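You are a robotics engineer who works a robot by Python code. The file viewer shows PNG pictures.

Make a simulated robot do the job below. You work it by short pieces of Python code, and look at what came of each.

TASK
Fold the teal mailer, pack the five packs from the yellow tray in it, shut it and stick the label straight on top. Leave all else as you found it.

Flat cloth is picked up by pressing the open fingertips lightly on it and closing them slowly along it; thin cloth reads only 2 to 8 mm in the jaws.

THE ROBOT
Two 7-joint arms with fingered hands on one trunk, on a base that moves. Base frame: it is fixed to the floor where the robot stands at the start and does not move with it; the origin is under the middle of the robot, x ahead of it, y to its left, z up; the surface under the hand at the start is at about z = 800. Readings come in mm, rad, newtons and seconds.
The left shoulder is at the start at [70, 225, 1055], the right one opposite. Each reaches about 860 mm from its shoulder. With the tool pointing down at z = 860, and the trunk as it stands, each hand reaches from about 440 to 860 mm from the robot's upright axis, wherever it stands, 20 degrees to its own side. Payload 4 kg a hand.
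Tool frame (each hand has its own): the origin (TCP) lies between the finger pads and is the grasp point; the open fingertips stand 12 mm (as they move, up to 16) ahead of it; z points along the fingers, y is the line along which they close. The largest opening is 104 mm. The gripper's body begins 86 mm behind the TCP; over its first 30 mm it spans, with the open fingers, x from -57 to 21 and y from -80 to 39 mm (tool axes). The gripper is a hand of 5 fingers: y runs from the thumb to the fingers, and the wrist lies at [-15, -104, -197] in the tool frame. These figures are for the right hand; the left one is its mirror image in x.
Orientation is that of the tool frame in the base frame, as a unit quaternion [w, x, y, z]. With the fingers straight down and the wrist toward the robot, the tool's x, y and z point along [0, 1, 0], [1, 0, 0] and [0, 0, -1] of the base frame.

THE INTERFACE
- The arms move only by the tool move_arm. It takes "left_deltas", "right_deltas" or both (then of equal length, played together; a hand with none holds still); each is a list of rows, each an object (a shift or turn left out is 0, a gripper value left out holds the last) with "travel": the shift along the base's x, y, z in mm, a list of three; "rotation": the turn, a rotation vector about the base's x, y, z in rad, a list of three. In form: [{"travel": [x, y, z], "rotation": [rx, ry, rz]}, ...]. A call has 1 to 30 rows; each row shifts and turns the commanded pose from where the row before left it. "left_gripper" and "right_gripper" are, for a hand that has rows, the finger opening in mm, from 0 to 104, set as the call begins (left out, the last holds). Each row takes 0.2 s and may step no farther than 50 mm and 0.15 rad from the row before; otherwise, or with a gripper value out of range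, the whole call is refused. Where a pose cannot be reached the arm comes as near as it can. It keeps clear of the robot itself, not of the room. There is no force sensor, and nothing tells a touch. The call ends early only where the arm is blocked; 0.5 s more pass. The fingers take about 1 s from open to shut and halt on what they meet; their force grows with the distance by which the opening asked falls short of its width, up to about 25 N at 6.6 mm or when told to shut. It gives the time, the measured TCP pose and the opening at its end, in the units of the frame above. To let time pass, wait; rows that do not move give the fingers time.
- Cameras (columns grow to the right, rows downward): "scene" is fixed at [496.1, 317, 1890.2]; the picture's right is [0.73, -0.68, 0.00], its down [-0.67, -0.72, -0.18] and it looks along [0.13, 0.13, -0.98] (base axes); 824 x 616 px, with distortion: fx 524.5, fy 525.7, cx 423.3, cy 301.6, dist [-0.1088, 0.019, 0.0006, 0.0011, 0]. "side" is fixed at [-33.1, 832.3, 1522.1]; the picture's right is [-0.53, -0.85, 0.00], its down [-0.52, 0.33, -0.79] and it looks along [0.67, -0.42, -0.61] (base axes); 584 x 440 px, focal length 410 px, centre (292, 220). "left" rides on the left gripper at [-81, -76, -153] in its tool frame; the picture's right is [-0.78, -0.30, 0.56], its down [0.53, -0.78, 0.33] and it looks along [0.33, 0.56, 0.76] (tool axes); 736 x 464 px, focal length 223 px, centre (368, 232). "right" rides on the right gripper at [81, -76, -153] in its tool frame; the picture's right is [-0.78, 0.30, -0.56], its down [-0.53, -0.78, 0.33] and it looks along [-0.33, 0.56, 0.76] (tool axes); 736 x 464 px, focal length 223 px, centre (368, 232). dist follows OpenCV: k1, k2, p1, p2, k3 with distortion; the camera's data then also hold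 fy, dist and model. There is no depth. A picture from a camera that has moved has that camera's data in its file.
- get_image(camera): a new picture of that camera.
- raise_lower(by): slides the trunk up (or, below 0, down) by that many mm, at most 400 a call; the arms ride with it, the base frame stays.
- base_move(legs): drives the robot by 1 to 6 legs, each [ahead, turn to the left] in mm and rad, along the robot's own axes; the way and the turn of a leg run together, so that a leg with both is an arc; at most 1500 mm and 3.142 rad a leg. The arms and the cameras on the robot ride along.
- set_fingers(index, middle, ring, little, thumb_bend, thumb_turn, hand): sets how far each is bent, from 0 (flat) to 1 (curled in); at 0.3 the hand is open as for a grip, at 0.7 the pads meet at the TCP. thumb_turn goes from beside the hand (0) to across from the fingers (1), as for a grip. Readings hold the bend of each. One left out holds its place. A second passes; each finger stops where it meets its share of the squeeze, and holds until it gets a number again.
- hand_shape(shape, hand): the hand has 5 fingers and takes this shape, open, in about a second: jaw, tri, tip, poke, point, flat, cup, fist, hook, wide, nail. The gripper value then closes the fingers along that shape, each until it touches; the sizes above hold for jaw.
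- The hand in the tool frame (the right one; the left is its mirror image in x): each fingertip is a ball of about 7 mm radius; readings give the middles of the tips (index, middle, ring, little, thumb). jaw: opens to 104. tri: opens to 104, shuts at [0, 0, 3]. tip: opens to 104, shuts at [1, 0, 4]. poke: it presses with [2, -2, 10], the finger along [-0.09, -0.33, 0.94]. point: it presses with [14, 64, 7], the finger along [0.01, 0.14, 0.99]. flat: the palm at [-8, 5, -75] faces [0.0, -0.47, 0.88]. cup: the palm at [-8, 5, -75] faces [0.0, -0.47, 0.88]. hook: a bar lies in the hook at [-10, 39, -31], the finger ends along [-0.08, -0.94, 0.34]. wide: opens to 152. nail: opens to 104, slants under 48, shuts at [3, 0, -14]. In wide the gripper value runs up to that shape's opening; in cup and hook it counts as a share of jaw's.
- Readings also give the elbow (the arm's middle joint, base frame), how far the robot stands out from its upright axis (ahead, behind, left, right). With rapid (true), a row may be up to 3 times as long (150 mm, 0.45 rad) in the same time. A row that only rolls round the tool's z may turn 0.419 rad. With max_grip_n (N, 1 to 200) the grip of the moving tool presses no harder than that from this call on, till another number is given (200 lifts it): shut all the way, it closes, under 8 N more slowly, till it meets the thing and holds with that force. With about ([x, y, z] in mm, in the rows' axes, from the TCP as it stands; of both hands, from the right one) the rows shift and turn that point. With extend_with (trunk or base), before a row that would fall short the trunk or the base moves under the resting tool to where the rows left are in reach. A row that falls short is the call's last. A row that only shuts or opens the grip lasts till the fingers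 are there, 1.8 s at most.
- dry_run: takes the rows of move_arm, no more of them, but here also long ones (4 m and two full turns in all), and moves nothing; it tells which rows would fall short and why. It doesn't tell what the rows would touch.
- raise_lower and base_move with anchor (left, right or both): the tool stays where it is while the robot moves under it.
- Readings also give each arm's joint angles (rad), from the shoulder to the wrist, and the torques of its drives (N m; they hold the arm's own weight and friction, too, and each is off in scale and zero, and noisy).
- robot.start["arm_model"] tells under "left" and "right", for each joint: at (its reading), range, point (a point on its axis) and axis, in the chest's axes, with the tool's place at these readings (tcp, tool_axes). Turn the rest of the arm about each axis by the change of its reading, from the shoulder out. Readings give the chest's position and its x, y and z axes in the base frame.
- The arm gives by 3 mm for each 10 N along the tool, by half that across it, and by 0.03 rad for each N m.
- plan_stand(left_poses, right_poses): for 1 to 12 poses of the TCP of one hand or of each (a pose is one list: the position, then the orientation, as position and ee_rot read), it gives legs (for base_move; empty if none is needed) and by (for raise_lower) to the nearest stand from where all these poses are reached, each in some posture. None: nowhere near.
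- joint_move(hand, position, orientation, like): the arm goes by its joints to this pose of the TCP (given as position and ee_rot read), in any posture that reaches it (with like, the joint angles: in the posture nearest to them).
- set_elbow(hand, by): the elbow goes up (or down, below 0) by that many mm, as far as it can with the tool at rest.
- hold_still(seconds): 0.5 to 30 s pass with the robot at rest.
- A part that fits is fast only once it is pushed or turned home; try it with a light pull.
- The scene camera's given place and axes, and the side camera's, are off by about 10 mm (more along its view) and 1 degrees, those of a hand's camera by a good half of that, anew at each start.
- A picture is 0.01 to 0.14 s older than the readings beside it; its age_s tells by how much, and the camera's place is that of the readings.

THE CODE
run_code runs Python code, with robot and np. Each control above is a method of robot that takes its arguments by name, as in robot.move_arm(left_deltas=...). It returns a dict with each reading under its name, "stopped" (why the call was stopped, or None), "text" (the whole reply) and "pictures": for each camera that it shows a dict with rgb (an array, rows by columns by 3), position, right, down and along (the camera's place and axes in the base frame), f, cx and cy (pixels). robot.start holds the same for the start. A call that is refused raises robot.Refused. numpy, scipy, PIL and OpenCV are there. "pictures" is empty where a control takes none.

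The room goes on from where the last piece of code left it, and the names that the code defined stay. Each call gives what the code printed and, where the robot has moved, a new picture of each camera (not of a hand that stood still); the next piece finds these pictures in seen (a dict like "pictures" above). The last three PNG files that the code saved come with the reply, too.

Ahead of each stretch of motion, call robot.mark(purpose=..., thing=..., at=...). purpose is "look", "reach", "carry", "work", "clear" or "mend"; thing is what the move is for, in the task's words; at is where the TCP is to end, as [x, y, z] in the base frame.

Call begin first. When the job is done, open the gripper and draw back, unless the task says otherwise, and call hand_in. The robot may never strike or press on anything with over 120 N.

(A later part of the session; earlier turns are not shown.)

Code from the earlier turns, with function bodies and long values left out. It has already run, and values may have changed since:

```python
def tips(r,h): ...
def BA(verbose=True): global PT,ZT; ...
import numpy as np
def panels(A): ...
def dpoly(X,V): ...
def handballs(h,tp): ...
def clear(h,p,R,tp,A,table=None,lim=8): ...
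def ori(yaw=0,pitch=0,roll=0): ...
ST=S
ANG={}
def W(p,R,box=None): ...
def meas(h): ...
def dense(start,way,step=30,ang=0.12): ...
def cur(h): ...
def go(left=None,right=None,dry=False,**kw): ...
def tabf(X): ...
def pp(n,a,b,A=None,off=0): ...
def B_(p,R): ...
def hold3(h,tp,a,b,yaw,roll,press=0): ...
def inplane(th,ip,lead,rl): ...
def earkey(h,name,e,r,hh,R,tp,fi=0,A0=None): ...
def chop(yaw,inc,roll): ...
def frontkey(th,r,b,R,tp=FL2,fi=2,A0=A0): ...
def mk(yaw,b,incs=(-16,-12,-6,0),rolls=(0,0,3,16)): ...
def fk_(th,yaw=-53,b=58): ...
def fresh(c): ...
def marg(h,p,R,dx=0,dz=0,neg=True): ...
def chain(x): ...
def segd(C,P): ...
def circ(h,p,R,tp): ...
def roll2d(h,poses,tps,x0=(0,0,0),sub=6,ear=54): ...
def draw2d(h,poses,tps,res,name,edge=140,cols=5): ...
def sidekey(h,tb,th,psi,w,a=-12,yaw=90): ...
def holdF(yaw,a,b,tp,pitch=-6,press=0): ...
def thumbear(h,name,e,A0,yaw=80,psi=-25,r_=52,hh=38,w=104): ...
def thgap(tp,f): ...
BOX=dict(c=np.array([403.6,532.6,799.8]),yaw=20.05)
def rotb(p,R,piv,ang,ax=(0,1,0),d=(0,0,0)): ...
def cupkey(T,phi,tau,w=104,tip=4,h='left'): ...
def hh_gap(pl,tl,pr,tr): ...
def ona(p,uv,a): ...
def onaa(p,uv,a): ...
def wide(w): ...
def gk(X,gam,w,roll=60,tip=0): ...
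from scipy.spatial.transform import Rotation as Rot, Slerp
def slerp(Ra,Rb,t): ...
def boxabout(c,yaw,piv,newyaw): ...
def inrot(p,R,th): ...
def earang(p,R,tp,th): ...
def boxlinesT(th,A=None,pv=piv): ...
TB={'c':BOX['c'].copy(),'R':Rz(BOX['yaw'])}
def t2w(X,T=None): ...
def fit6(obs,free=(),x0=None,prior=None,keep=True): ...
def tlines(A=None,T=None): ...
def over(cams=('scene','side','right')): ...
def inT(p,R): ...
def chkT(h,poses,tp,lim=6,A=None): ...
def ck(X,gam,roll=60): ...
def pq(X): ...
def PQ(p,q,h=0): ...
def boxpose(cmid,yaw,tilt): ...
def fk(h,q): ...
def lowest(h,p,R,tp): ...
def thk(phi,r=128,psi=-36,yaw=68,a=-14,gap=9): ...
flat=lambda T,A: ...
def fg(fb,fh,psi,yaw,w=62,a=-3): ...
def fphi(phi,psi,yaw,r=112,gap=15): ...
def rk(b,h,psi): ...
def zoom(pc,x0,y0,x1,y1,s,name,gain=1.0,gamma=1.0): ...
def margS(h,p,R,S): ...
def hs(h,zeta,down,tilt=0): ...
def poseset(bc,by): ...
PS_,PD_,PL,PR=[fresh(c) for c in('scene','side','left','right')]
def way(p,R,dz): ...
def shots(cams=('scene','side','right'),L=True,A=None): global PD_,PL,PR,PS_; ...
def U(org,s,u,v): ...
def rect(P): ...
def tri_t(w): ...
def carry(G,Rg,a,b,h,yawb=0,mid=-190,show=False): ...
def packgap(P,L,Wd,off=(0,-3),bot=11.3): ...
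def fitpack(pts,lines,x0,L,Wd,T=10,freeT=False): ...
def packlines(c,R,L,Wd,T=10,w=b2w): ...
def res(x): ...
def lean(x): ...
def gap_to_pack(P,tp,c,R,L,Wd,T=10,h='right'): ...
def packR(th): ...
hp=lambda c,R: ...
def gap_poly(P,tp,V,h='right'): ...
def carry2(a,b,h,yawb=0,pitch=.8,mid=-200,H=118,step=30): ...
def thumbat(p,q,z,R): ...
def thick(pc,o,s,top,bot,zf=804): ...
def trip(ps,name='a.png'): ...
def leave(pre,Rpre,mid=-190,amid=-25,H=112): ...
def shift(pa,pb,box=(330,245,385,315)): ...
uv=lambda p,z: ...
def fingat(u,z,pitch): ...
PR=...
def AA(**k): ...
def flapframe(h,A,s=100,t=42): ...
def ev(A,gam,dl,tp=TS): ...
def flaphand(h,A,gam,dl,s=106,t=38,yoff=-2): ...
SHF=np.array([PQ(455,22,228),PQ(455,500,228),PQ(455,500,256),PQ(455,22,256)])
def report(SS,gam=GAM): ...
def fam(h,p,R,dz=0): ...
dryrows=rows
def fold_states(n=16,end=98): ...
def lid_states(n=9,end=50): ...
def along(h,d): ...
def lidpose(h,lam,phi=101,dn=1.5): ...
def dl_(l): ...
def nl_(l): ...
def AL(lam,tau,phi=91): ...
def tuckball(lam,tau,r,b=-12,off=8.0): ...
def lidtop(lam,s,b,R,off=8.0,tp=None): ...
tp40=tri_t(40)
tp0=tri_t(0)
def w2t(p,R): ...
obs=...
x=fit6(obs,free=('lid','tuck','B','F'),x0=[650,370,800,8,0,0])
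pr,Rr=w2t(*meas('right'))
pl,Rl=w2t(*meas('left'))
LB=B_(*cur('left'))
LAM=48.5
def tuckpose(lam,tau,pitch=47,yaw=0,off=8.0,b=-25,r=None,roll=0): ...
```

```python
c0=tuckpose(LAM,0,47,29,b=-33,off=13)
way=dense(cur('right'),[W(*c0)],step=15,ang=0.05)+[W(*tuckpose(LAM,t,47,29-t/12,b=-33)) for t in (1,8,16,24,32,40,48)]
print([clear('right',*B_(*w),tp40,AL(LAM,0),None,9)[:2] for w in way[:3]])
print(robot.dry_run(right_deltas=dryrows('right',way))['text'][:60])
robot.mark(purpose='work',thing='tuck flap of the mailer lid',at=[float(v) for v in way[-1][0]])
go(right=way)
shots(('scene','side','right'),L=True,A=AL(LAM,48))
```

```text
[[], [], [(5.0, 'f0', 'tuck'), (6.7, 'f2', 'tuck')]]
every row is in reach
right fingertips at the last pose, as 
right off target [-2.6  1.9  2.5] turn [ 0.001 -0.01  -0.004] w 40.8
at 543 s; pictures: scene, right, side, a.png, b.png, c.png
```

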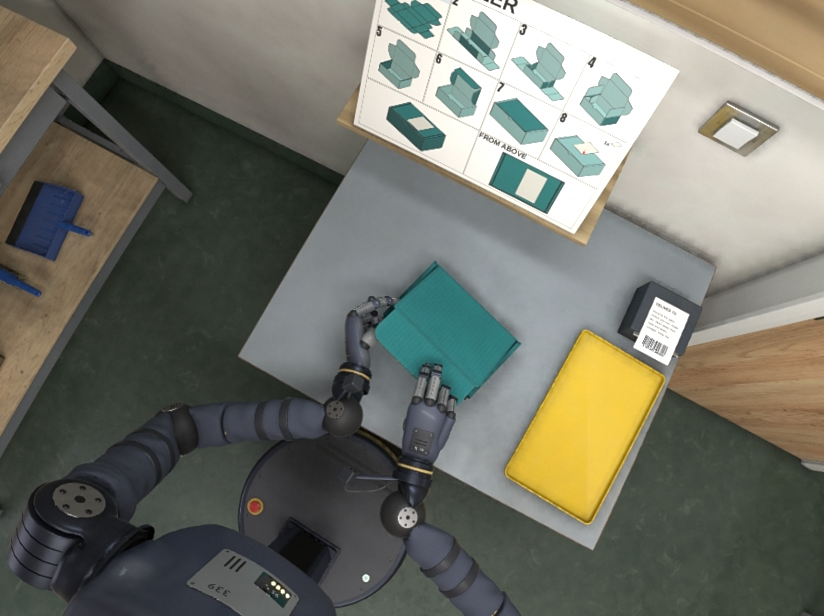

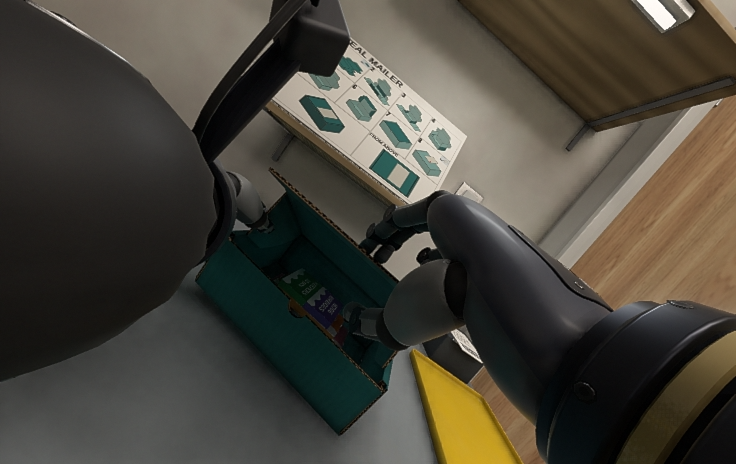

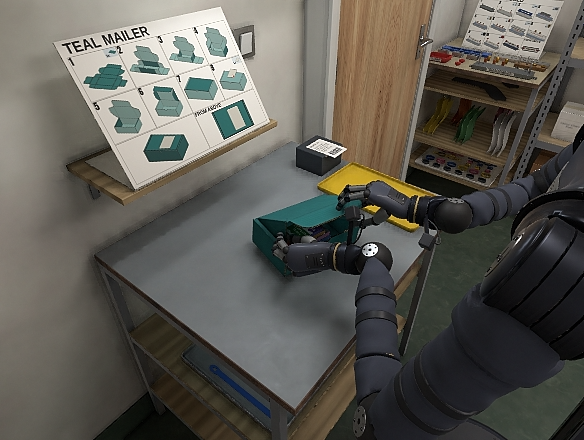

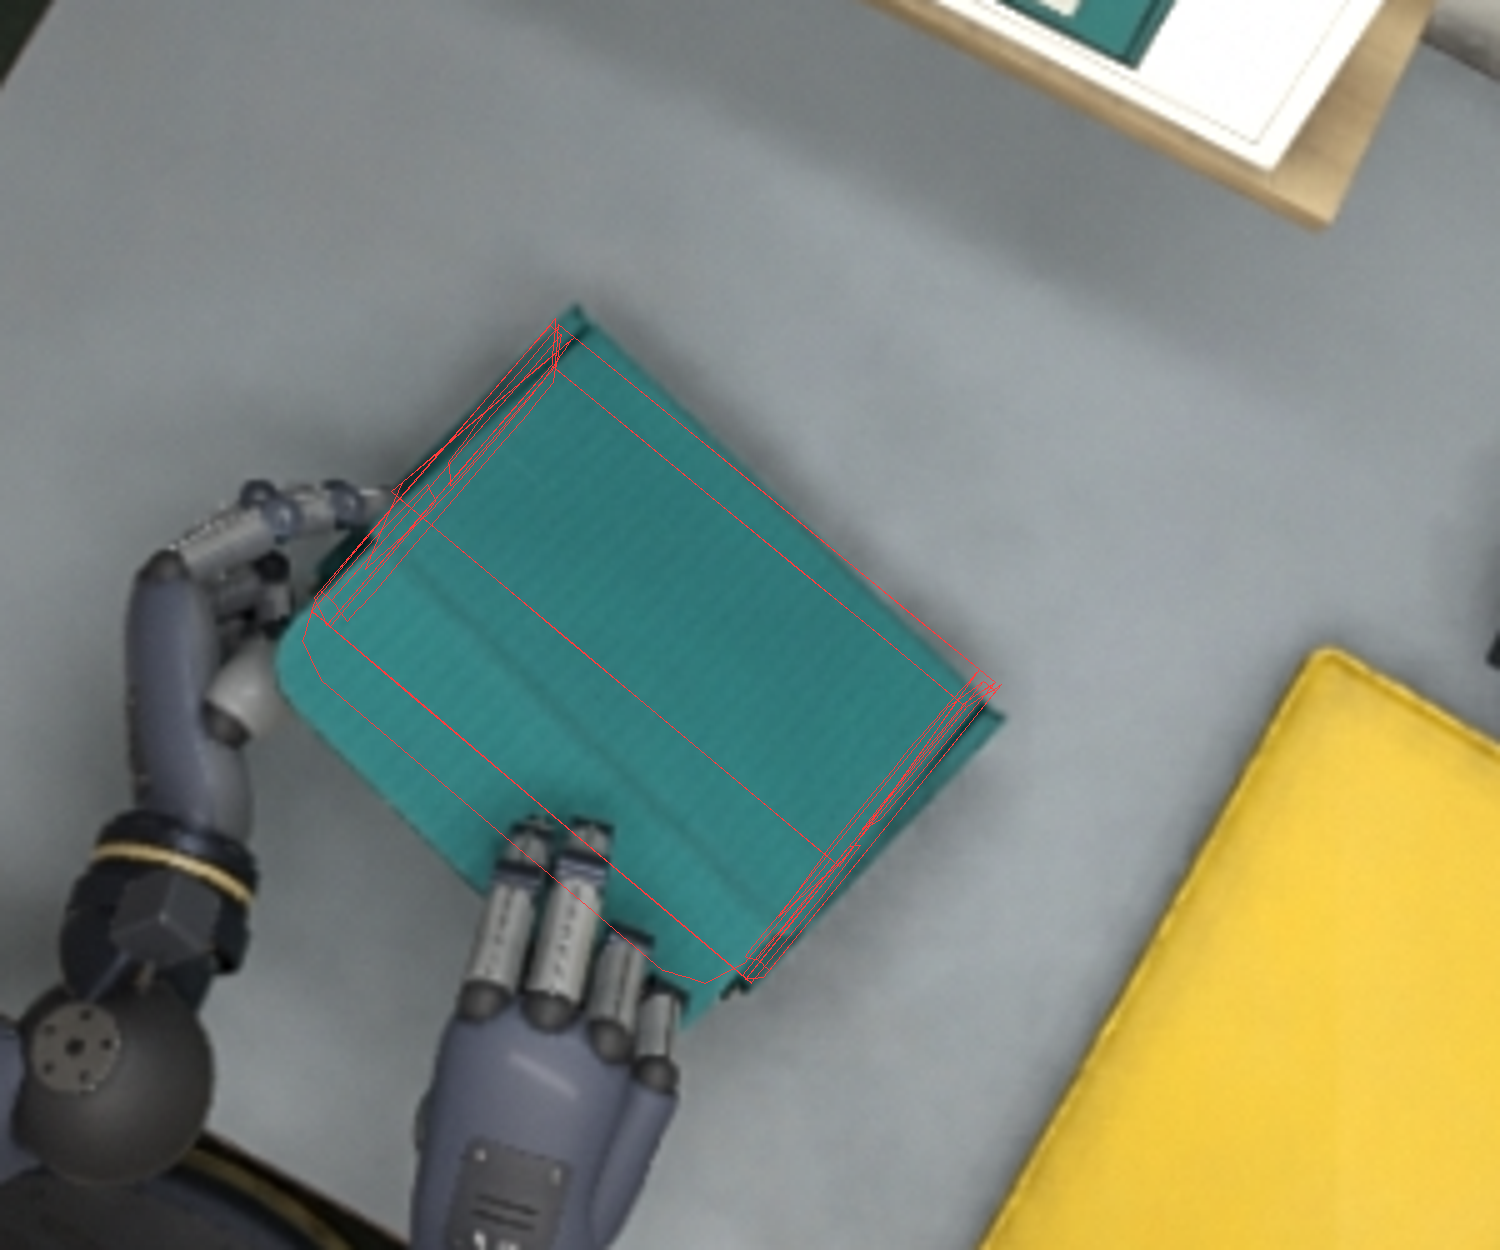

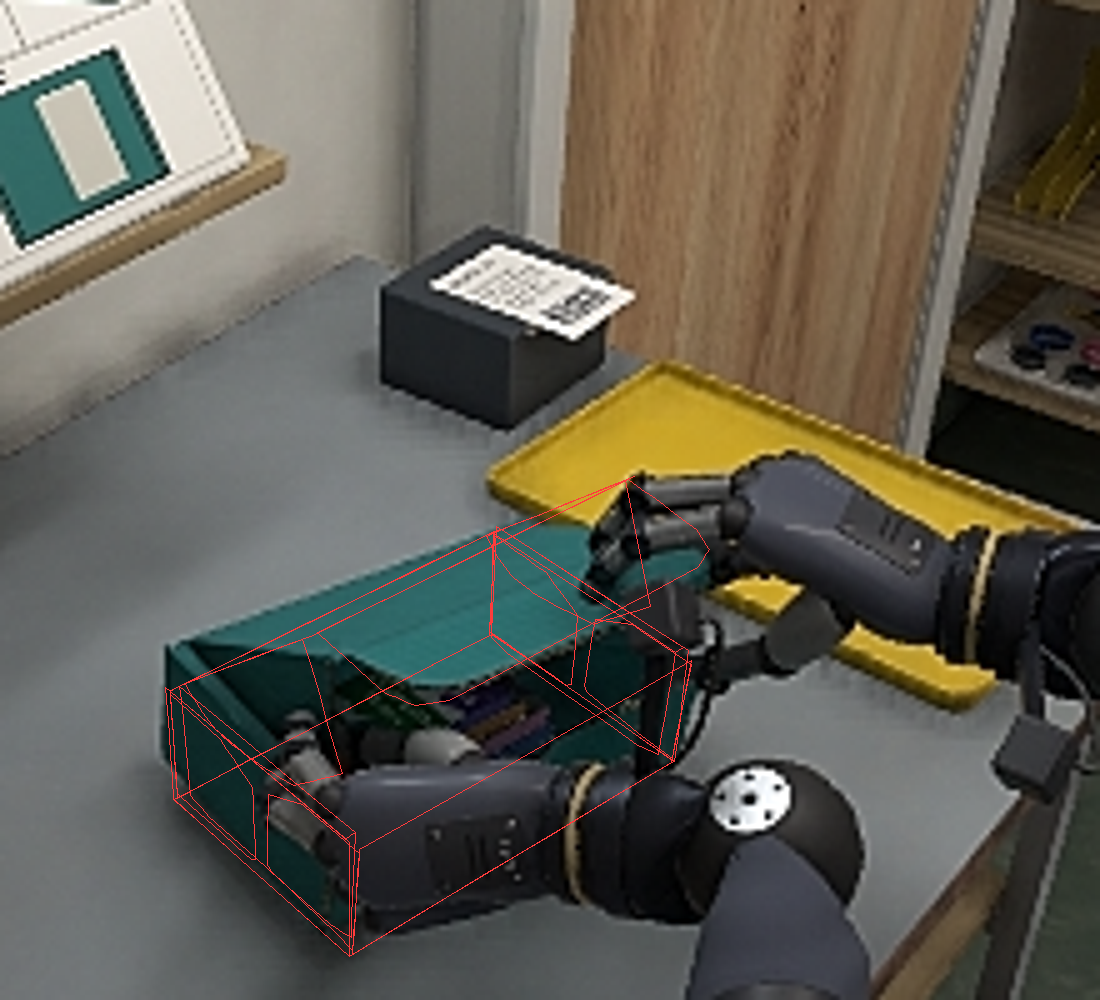

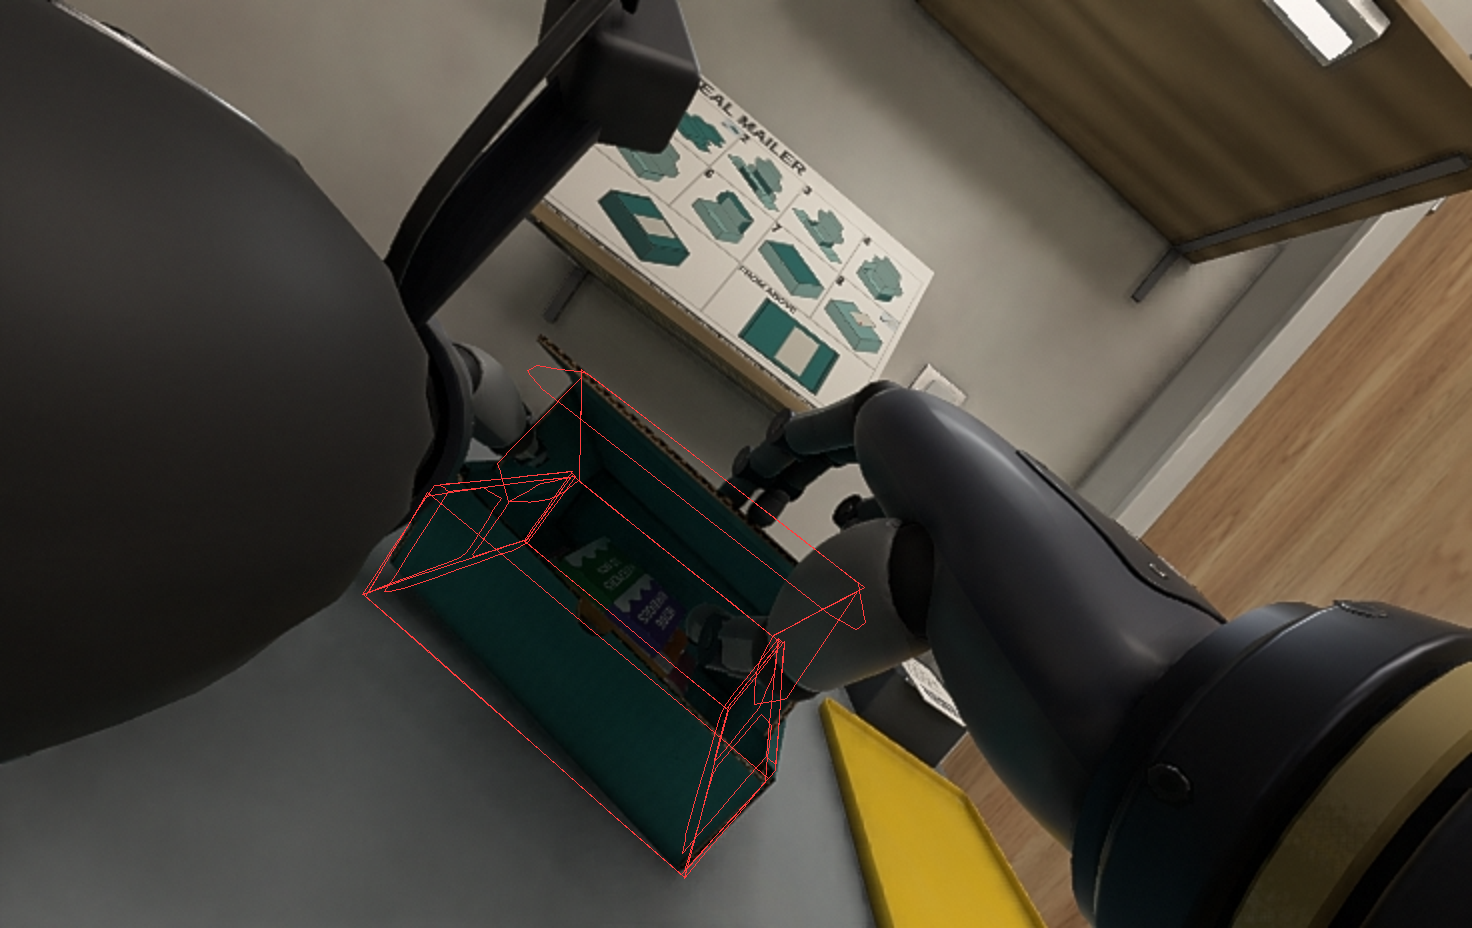

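```python
zoom(PS_,360,250,540,420,8,'a.png',1.2,0.85); zoom(PR,180,155,420,450,5,'b.png',2.2,0.65); zoom(PD_,240,170,380,295,9,'c.png',1.3,0.75)
```

```text
at 543 s; pictures: a.png, b.png, c.png
```

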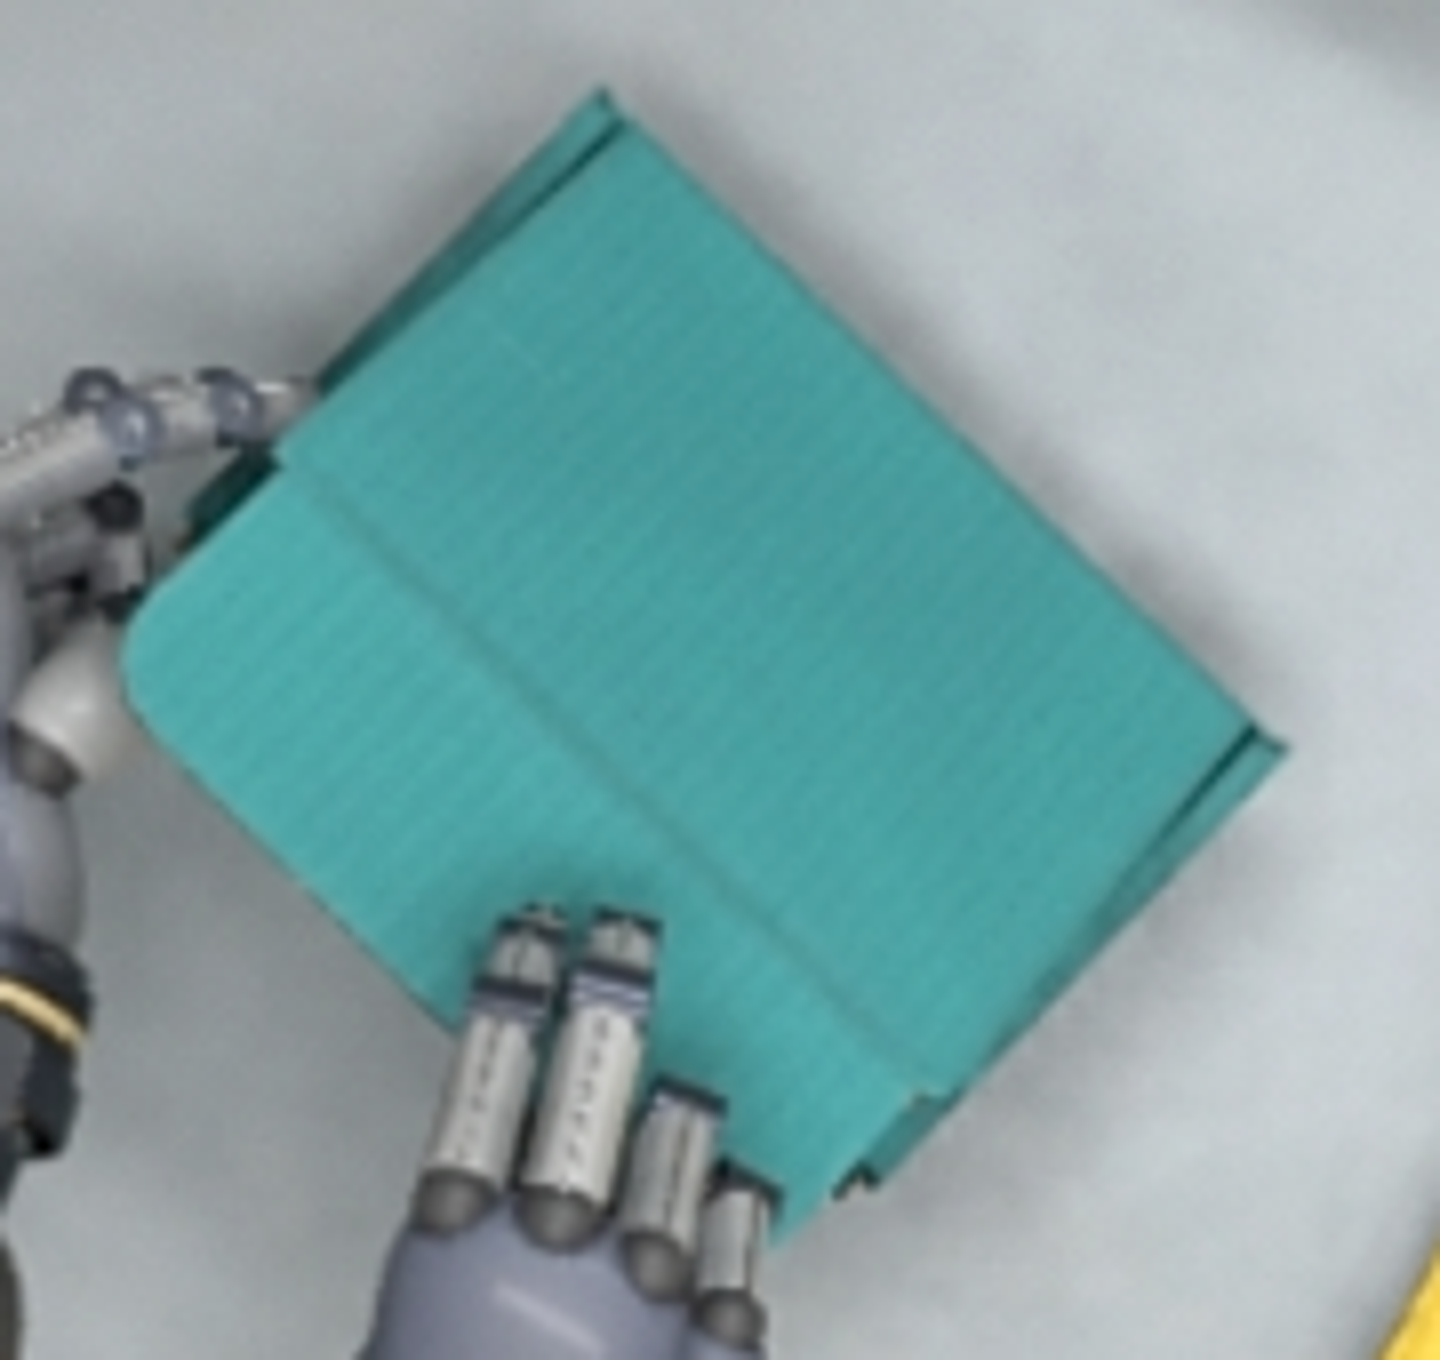

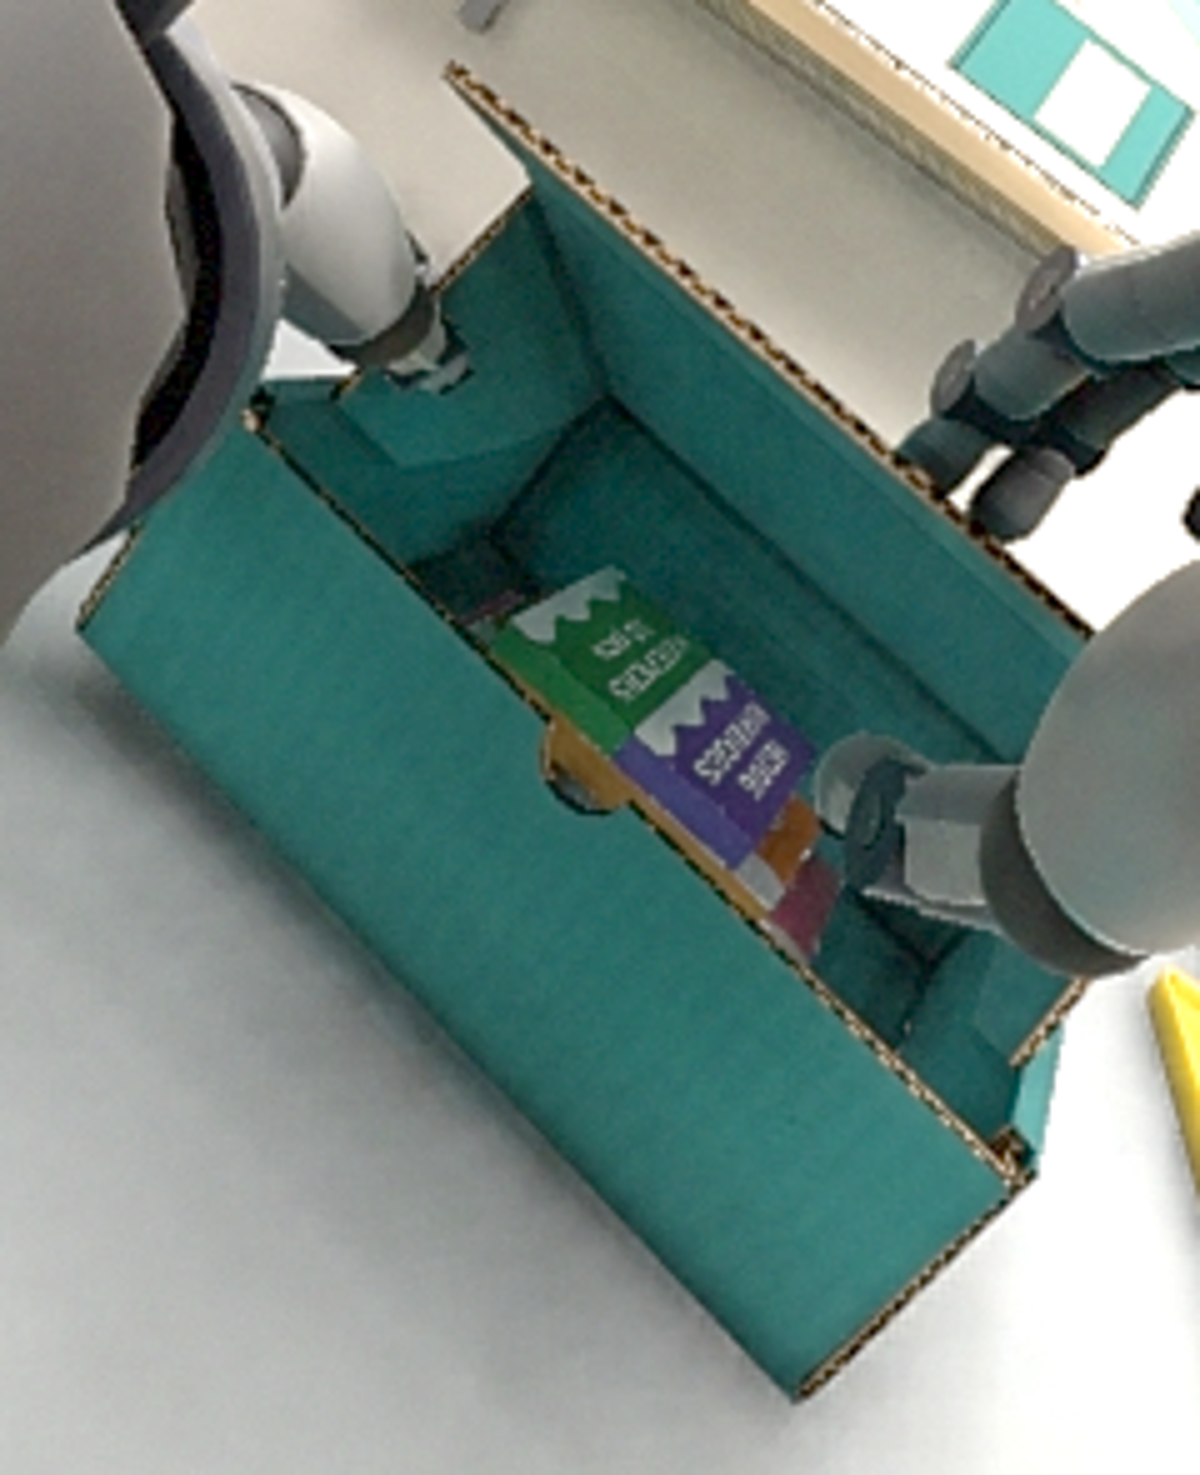

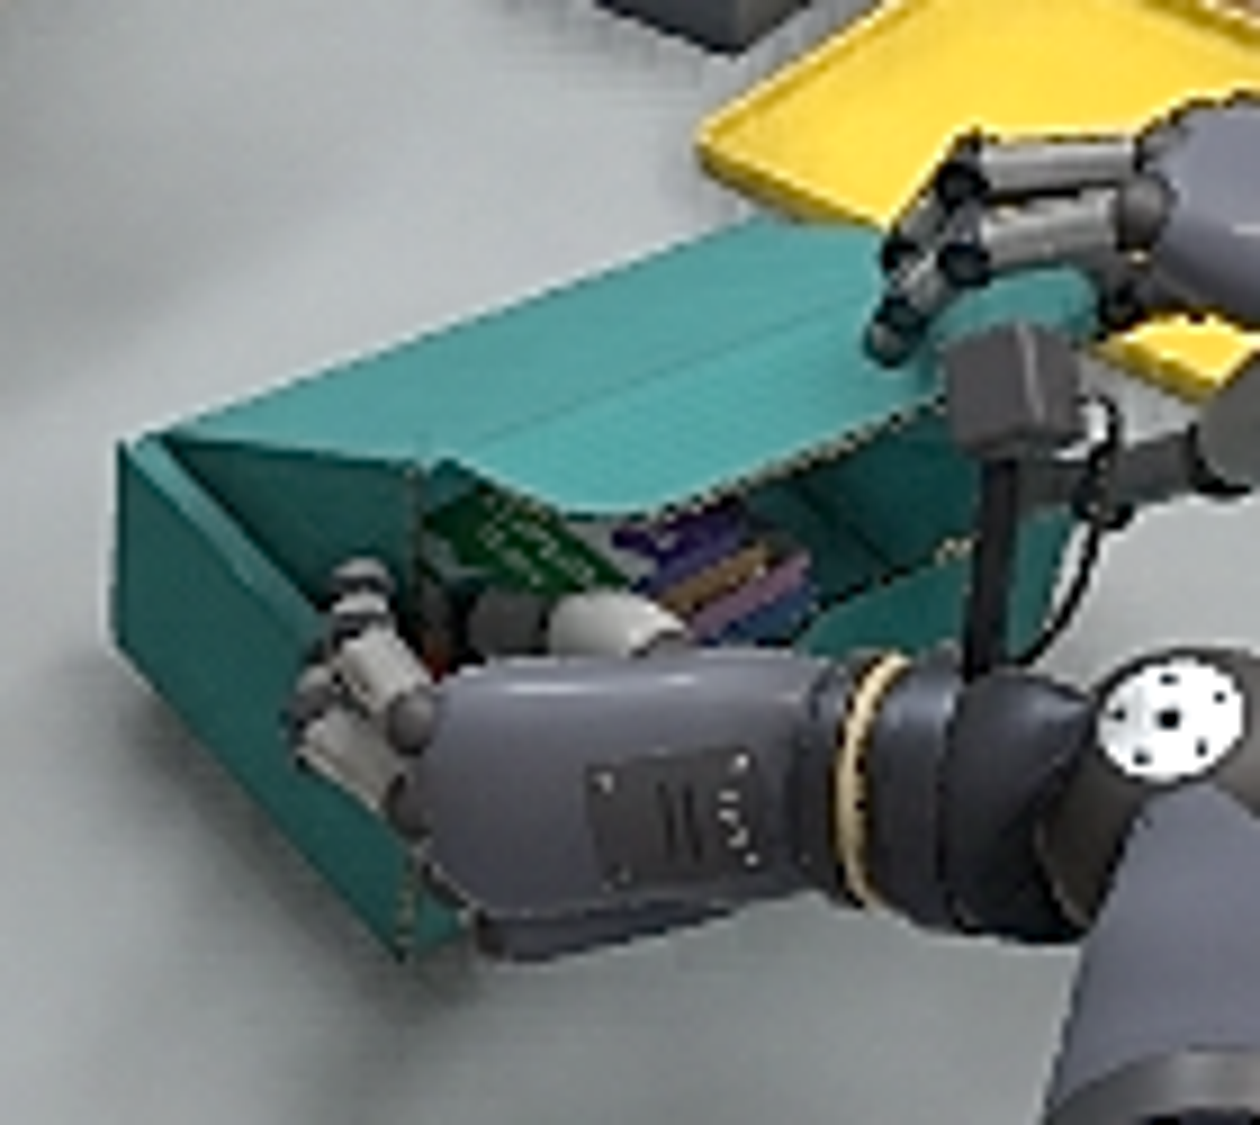

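```python
zoom(PL,200,150,736,464,3,'a.png',1.6,0.7)
```

```text
at 543 s; pictures: a.png
```

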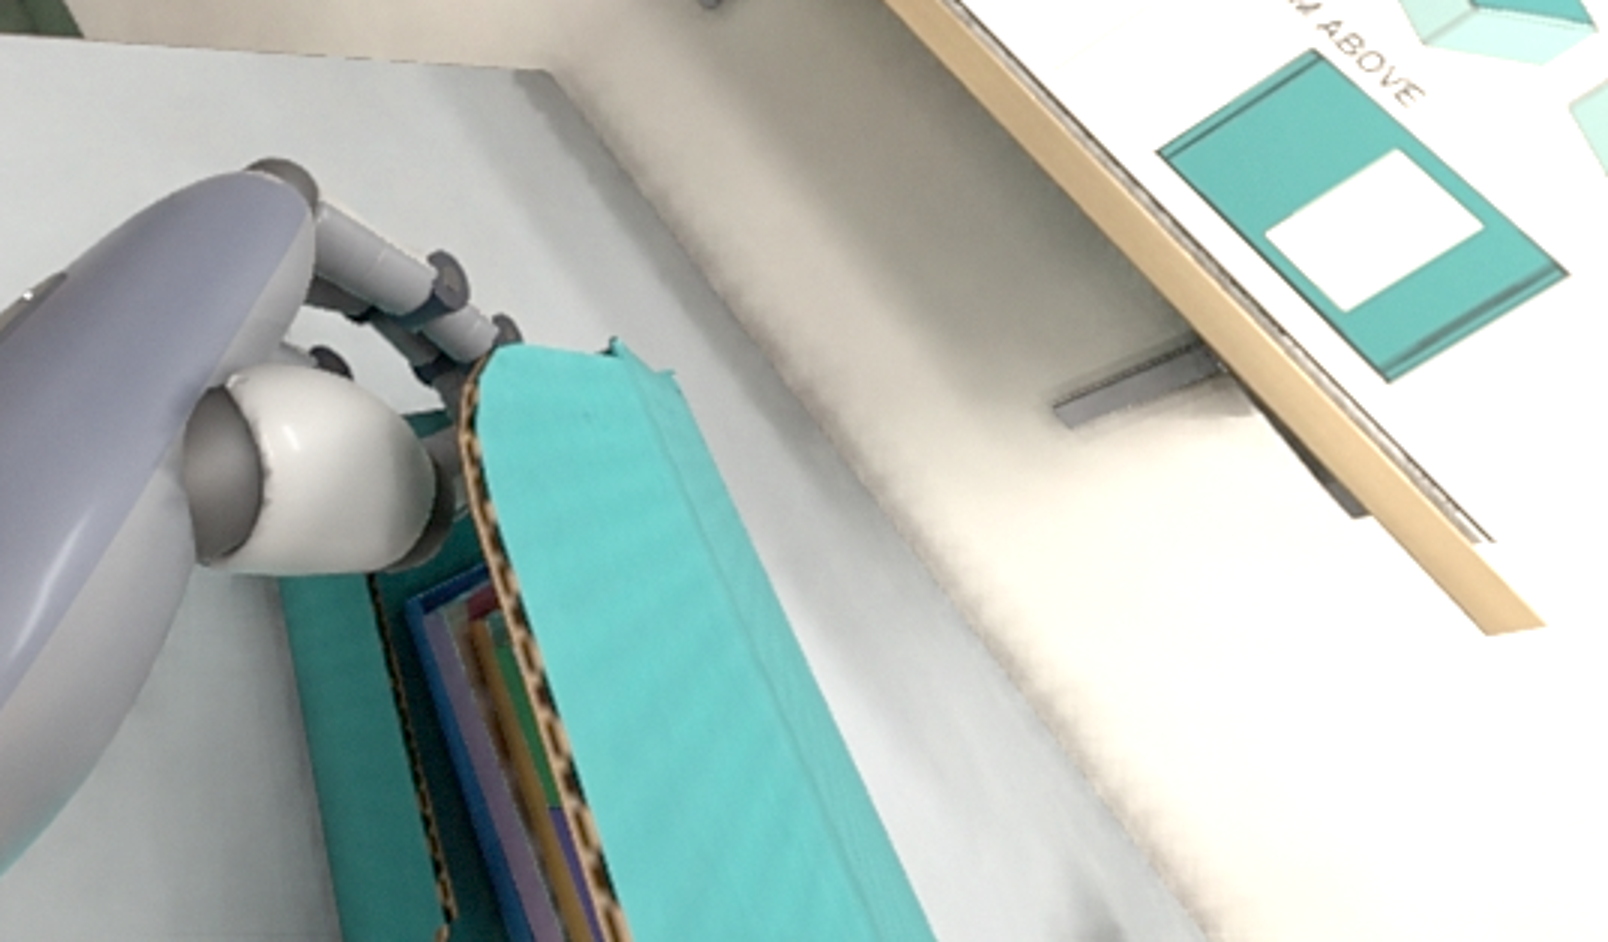

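```python
ANG.update(lid=58,tuck=18)
obs=[(PS_,(360,250),8,[('B',144.5,110,602,87),('B',144.5,-110,1290,748),('lid',284.5,102,272,452),('lid',284.5,-102,940,1096),('F',-144.5,-110,868,1192),('tuck',351,78,145,728)]),
(PR,(180,155),5,[('F',-72,110,80,626),('F',-144.5,110,250,416),('F',-72,-110,797,1400),('F',-144.5,-110,1025,1185),('lid',284.5,102,530,182),('tuck',351,78,462,72)]),
(PD_,(240,170),9,[('B',144.5,110,120,440),('B',72,110,112,640),('F',-72,110,402,960),('lid',284.5,102,415,466),('tuck',351,78,655,514)]),
(PL,(200,150),3,[('lid',284.5,102,615,340),('B',144.5,110,674,372)])]
x=fit6(obs,free=('lid','tuck','B','F'),x0=[640,376,810,4,4,0])
print(x.round(1))
for c in [(72,110),(72,-110),(-72,110),(-72,-110)]: print(c,t2w(pp('floor',*c),TB).round(1))
pr,Rr=w2t(*meas('right')); print(pr.round(1), clear('right',pr,Rr,tp40,ANG,None,20)[:5])
print([ (TB['R'].T@(x-TB['c'])).round(1) for x in tips(ST,'right')], pp('lid',284.5,-20).round(1),pp('tuck',351,-20).round(1))
pl,Rl=w2t(*meas('left')); print(pl.round(1),Rl.round(2)); print([ (TB['R'].T@(x-TB['c'])).round(1) for x in tips(ST,'left')])
print(clear('left',pl,Rl,tp0,ANG,None,12)[:8])
```

```text
pose [643.  376.6 813.2   3.3   2.7  -4.2] {'lid': 57.8, 'tuck': 11.1, 'B': 90.6, 'F': 88.5} res [3.4 0.7 0.9 0.8 0.9 0.5 3.4 4.1 1.8 2.9 3.4 3.4 2.2 2.5 1.9 1.5 1.8 1.8
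 2.2]
[643.  376.6 813.2   3.3   2.7  -4.2  57.8  11.1  90.6  88.5]
(72, 110) [707.9 490.3 824.5]
(72, -110) [721.3 270.9 814.3]
(-72, 110) [564.6 482.1 813.9]
(-72, -110) [577.9 262.7 803.8]
[-99.6 -32.9 150.1] [(-3.2, 'f0', 'tuck'), (-0.2, 'f1', 'tuck'), (4.4, 'f2', 'tuck'), (6.0, 'f3', 'tuck')]
[array([-84.5, -15.5, 164.8]), array([-75.1, -29.4, 165.5]), array([-125.1,  -74.7,  184.7]), array([-124.6,  -86.8,  191. ]), array([-116.1,  -42.4,  127.7])] [-48.  -20.  146.9] [-110.3  -20.   170.2]
[-45.3 103.8  98. ] [[-0.37  0.14  0.92]
 [-0.04  0.99 -0.17]
 [-0.93 -0.1  -0.35]]
[array([-37.9, 109.7, 103.2]), array([-44. , 108.4,  87.9]), array([-115.6,  110. ,   98.5]), array([-124.8,  108. ,   89.3]), array([-44. ,  97.4,  95.8])]
[(-5.0, 'th', 'dL'), (3.0, 'f0', 'dL'), (3.5, 'f1', 'sL'), (3.8, 'f1', 'dL'), (3.8, 'f1', 'oL'), (4.1, 'f1', 'iL'), (4.3, 'f2', 'oL'), (5.2, 'f3', 'oL')]
at 543 s; pictures: none, as the robot has not moved
```

```python
BOX.update(c=np.array([641.5,376.4,ZT]),yaw=4.5)
def oriT(pitch,psi=0): return ori(0,pitch)@Rot.from_rotvec([0,np.radians(psi),0]).as_matrix()
print(oriT(70,15).round(2))
def pinchpose(lam,tau,pitch,psi=15,r=46,b=-22,off=0):
    R=oriT(pitch,psi); return tuckball(lam,tau,r,b,off)-R@np.array([0,0,3.5]),R
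for psi in (0,12,24):
    print(psi,[(fam('right',*W(*pinchpose(l,t,p,psi)))) for l,t,p in [(48,0,55),(48,0,65),(42,15,75),(42,30,80),(44,55,80),(44,55,85)]])
for l,t,p in [(48,0,60),(42,15,75),(42,30,80),(44,45,80),(44,55,80),(44,65,80)]:
    q=pinchpose(l,t,p,12); print(l,t,p,q[0].round(0),clear('right',*q,tp0,AL(l,t),None,8))
def backpose(b,h,R,gap=0,aw=73.5):
    t=tp0[[0,1,4]]*[-1,1,1]; X=t@R.T; i=np.argmin(X[:,0])
    return np.array([aw+7+gap,b,h])-X[i],R
for yw,pt in [(-50,20),(-60,15),(-60,25),(-68,15),(-68,25),(-68,35)]:
    q=backpose(-15,60,ori(yw,pt)); print(yw,pt,q[0].round(0),fam('left',*W(*q)),clear('left',*q,tp0,AL(38,10),None,12),gap_poly([W(*q)],tp0,SHF,'left'),round(hh_gap(W(*q),tp0,W(*pinchpose(42,15,75,12)),tp0)))
```

```text
[[-0.24  0.34  0.91]
 [ 0.97  0.    0.26]
 [ 0.09  0.94 -0.33]]
0 ['0.47/-287', '0.55/-296', '0.66/-300', '0.66/-305', '0.65/-309', '0.63/-310']
12 ['0.39/-215', '0.48/-231', '0.59/-259', '0.67/-283', '0.74/-302', '0.77/-303']
24 ['0.36/-124', '0.45/-171', '0.56/-205', '0.64/-236', '0.71/-263', '0.78/-280']
48 0 60 [-69. -23. 200.] [(-1.4, 'f0', 'tuck'), (-0.7, 'f1', 'tuck'), (-0.1, 'th', 'tuck'), (1.8, 'f3', 'tuck'), (3.0, 'f2', 'tuck')]
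42 15 75 [-64. -23. 203.] [(-1.8, 'f0', 'tuck'), (-0.6, 'f1', 'tuck'), (-0.2, 'th', 'tuck'), (0.2, 'f3', 'tuck'), (1.8, 'f2', 'tuck')]
42 30 80 [-69. -23. 192.] [(-1.3, 'f0', 'tuck'), (-0.7, 'f1', 'tuck'), (-0.0, 'th', 'tuck'), (2.5, 'f3', 'tuck'), (3.7, 'f2', 'tuck')]
44 45 80 [-75. -23. 176.] [(-1.5, 'f1', 'tuck'), (-0.9, 'f0', 'tuck'), (-0.2, 'th', 'tuck'), (7.2, 'f3', 'tuck')]
44 55 80 [-74. -23. 168.] [(-3.1, 'th', 'tuck'), (-2.1, 'f1', 'tuck'), (-0.9, 'f0', 'tuck')]
44 65 80 [-72. -23. 160.] [(-6.2, 'th', 'tuck'), (-3.0, 'f1', 'tuck'), (-1.2, 'f0', 'tuck')]
-50 20 [ 85. -20.  66.] 0.55/-119 [(-18.9, 'wrist', 'lid'), (-18.6, 'wrist', 'tuck'), (-16.1, 'wrist', 'dL'), (-8.1, 'cam', 'lid'), (-7.0, 'cam', 'tuck'), (-5.8, 'th', 'B'), (-5.6, 'th', 'lid'), (2.9, 'f0', 'B'), (3.3, 'palm', 'lid'), (3.4, 'f0', 'lid')] (113.9, 'palm') 16
-60 15 [84. -4. 62.] -1.00/   0 [(-16.7, 'cam', 'tuck'), (-6.8, 'cam', 'lid'), (-4.5, 'th', 'lid'), (-4.4, 'th', 'B'), (0.5, 'f0', 'B'), (1.3, 'f0', 'lid'), (8.8, 'wrist', 'dL'), (8.8, 'wrist', 'lid')] (97.5, 'wrist') 43
-60 25 [84. -4. 61.] -1.00/   0 [(-10.8, 'wrist', 'dL'), (-10.8, 'wrist', 'lid'), (-9.9, 'cam', 'dL'), (-9.9, 'cam', 'lid'), (-7.2, 'th', 'B'), (-7.0, 'th', 'lid'), (0.1, 'f0', 'B'), (0.3, 'f0', 'lid'), (1.1, 'palm', 'lid'), (1.9, 'cam', 'tuck'), (7.8, 'wrist', 'tuck')] (109.2, 'wrist') 66
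-68 15 [86. -4. 62.] -1.00/   0 [(-16.1, 'cam', 'tuck'), (-12.5, 'cam', 'lid'), (-1.4, 'th', 'B'), (-1.4, 'th', 'lid'), (0.5, 'f0', 'B'), (1.0, 'f0', 'lid'), (8.4, 'cam', 'dL')] (77.0, 'wrist') 61
-68 25 [86. -4. 61.] -1.00/   0 [(-13.2, 'cam', 'dL'), (-12.5, 'cam', 'lid'), (-3.4, 'th', 'lid'), (-3.3, 'th', 'B'), (-1.3, 'cam', 'tuck'), (-0.0, 'f0', 'B'), (0.2, 'f0', 'lid'), (3.1, 'wrist', 'lid'), (3.2, 'wrist', 'dL'), (11.3, 'palm', 'lid')] (84.3, 'wrist') 84
-68 35 [86. -4. 59.] -1.00/   0 [(-12.6, 'cam', 'dL'), (-11.9, 'wrist', 'dL'), (-11.9, 'wrist', 'lid'), (-7.0, 'th', 'lid'), (-6.5, 'th', 'B'), (-4.6, 'palm', 'lid'), (-2.7, 'palm', 'dL'), (-0.8, 'f0', 'B'), (-0.6, 'f0', 'lid')] (99.0, 'wrist') 108
at 543 s; pictures: none, as the robot has not moved
```

```python
import itertools,time
Nn,Xb,rb_=handballs('left',tp0)
tipm=np.zeros(len(Nn),bool); t3=tp0[[0,1,4]]*[-1,1,1]
for t in t3: tipm|=np.linalg.norm(Xb-t,axis=1)<12
STS=[panels(AL(40,10)),panels(AL(44,55)),panels(AL(50,100))]
def lclear(p,R,sts=STS):
    X=p+Xb@R.T; m=(X[:,2]-rb_).min(); mt=99
    for i,P in enumerate(sts):
        for k in (['B','lid','tuck','dL','oL','sL'] if i==0 else ['lid','tuck','dL']):
            d=dpoly(X,P[k])-rb_-1; m=min(m,d[~tipm].min()); mt=min(mt,d[tipm].min())
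    return m,mt
t0=time.time(); res=[]
for yw,pt,ro in itertools.product(range(-90,1,15),range(0,91,15),range(-90,91,30)):
    R=ori(yw,pt,ro)
    for b in (10,40,70,95):
        q=backpose(b,55,R); m,mt=lclear(*q)
        if m>3 and mt>-1.5: res.append((b,yw,pt,ro,round(m,1)))
print(len(res),time.time()-t0)
out=[]
for b,yw,pt,ro,m in res:
    if time.time()-t0>100: break
    f=fam('left',*W(*backpose(b,55,ori(yw,pt,ro))))
    if float(f.split('/')[0])>0.15: out.append((b,yw,pt,ro,m,f))
for o in sorted(out): print(o)
```

```text
69 11.039746284484863
at 543 s; pictures: none, as the robot has not moved
```

```python
print(res)
for b,yw,pt,ro,m in res[::4]:
    P=W(*backpose(b,55,ori(yw,pt,ro))); print(b,yw,pt,ro,round(marg('left',*P)[0],2),round(marg('left',*P,neg=False)[0],2),[round(marg('left',*P,dz=dz)[0],2) for dz in (-150,-75,75)])
print(ST['trunk travel left (down, up)'], ST['chest position'])
```

```text
[(10, -90, 0, -60, np.float64(11.7)), (40, -90, 0, -60, np.float64(11.7)), (70, -90, 0, -60, np.float64(11.7)), (95, -90, 0, -60, np.float64(11.7)), (10, -90, 0, -30, np.float64(6.0)), (40, -90, 0, -30, np.float64(6.0)), (70, -90, 0, -30, np.float64(6.0)), (95, -90, 0, -30, np.float64(6.0)), (10, -90, 15, -60, np.float64(12.0)), (40, -90, 15, -60, np.float64(12.0)), (70, -90, 15, -60, np.float64(12.0)), (95, -90, 15, -60, np.float64(12.0)), (10, -90, 15, -30, np.float64(6.8)), (40, -90, 15, -30, np.float64(6.8)), (70, -90, 15, -30, np.float64(6.8)), (95, -90, 15, -30, np.float64(6.8)), (10, -90, 30, -60, np.float64(8.1)), (40, -90, 30, -60, np.float64(8.1)), (70, -90, 30, -60, np.float64(8.1)), (95, -90, 30, -60, np.float64(8.1)), (10, -90, 30, -30, np.float64(7.1)), (40, -90, 30, -30, np.float64(7.1)), (70, -90, 30, -30, np.float64(7.1)), (95, -90, 30, -30, np.float64(7.1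)), (10, -90, 45, -60, np.float64(5.5)), (40, -90, 45, -60, np.float64(5.5)), (70, -90, 45, -60, np.float64(5.5)), (95, -90, 45, -60, np.float64(5.5)), (10, -90, 45, -30, np.float64(5.3)), (40, -90, 45, -30, np.float64(5.3)), (70, -90, 45, -30, np.float64(5.3)), (95, -90, 45, -30, np.float64(6.3)), (10, -75, 0, -60, np.float64(11.2)), (40, -75, 0, -60, np.float64(11.2)), (70, -75, 0, -60, np.float64(11.2)), (95, -75, 0, -60, np.float64(11.4)), (10, -75, 0, -30, np.float64(7.9)), (40, -75, 0, -30, np.float64(7.9)), (70, -75, 0, -30, np.float64(7.9)), (95, -75, 0, -30, np.float64(7.9)), (10, -75, 15, -60, np.float64(7.8)), (40, -75, 15, -60, np.float64(7.8)), (70, -75, 15, -60, np.float64(7.8)), (95, -75, 15, -60, np.float64(7.8)), (10, -75, 15, -30, np.float64(5.3)), (40, -75, 15, -30, np.float64(5.3)), (70, -75, 15, -30, np.float64(5.3)), (95, -75, 15, -30, np.float64(6.5)), (10, -75, 30, -60, np.float64(5.1)), (40, -75, 30, -60, np.float64(5.1)), (70, -75, 30, -60, np.float64(5.1)), (95, -75, 30, -60, np.float64(5.1)), (95, -75, 30, -30, np.float64(4.2)), (10, -60, 0, -60, np.float64(7.9)), (40, -60, 0, -60, np.float64(7.9)), (70, -60, 0, -60, np.float64(7.9)), (95, -60, 0, -60, np.float64(7.9)), (10, -60, 0, -30, np.float64(3.1)), (40, -60, 0, -30, np.float64(3.1)), (70, -60, 0, -30, np.float64(3.1)), (95, -60, 0, -30, np.float64(3.1)), (10, -60, 15, -60, np.float64(5.0)), (40, -60, 15, -60, np.float64(5.0)), (70, -60, 15, -60, np.float64(5.0)), (95, -60, 15, -60, np.float64(5.0)), (10, -45, 0, -60, np.float64(5.2)), (40, -45, 0, -60, np.float64(5.2)), (70, -45, 0, -60, np.float64(5.2)), (95, -45, 0, -60, np.float64(5.2))]
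10 -90 0 -60 -1 -1 [-1, -1, -1]
10 -90 0 -30 -1 -1 [-1, -1, -1]
10 -90 15 -60 -1 -1 [-1, -1, -1]
10 -90 15 -30 -1 -1 [-1, -1, -1]
10 -90 30 -60 -1 -1 [-1, -1, -1]
10 -90 30 -30 -1 -1 [-1, -1, -1]
10 -90 45 -60 -1 -1 [-1, -1, -1]
10 -90 45 -30 -1 -1 [-1, -1, -1]
10 -75 0 -60 -1 -1 [-1, -1, -1]
10 -75 0 -30 -1 -1 [-1, -1, -1]
10 -75 15 -60 -1 -1 [-1, -1, -1]
10 -75 15 -30 -1 -1 [-1, -1, -1]
10 -75 30 -60 -1 -1 [-1, -1, -1]
95 -75 30 -30 -1 -1 [-1, -1, -1]
95 -60 0 -60 -1 -1 [-1, -1, -1]
95 -60 0 -30 -1 -1 [-1, -1, -1]
95 -60 15 -60 -1 -1 [-1, -1, -1]
95 -45 0 -60 -1 -1 [-1, -1, -1]
[-727.0, 213.0] [60.8, 250.8, 1230.1]
at 543 s; pictures: none, as the robot has not moved
```

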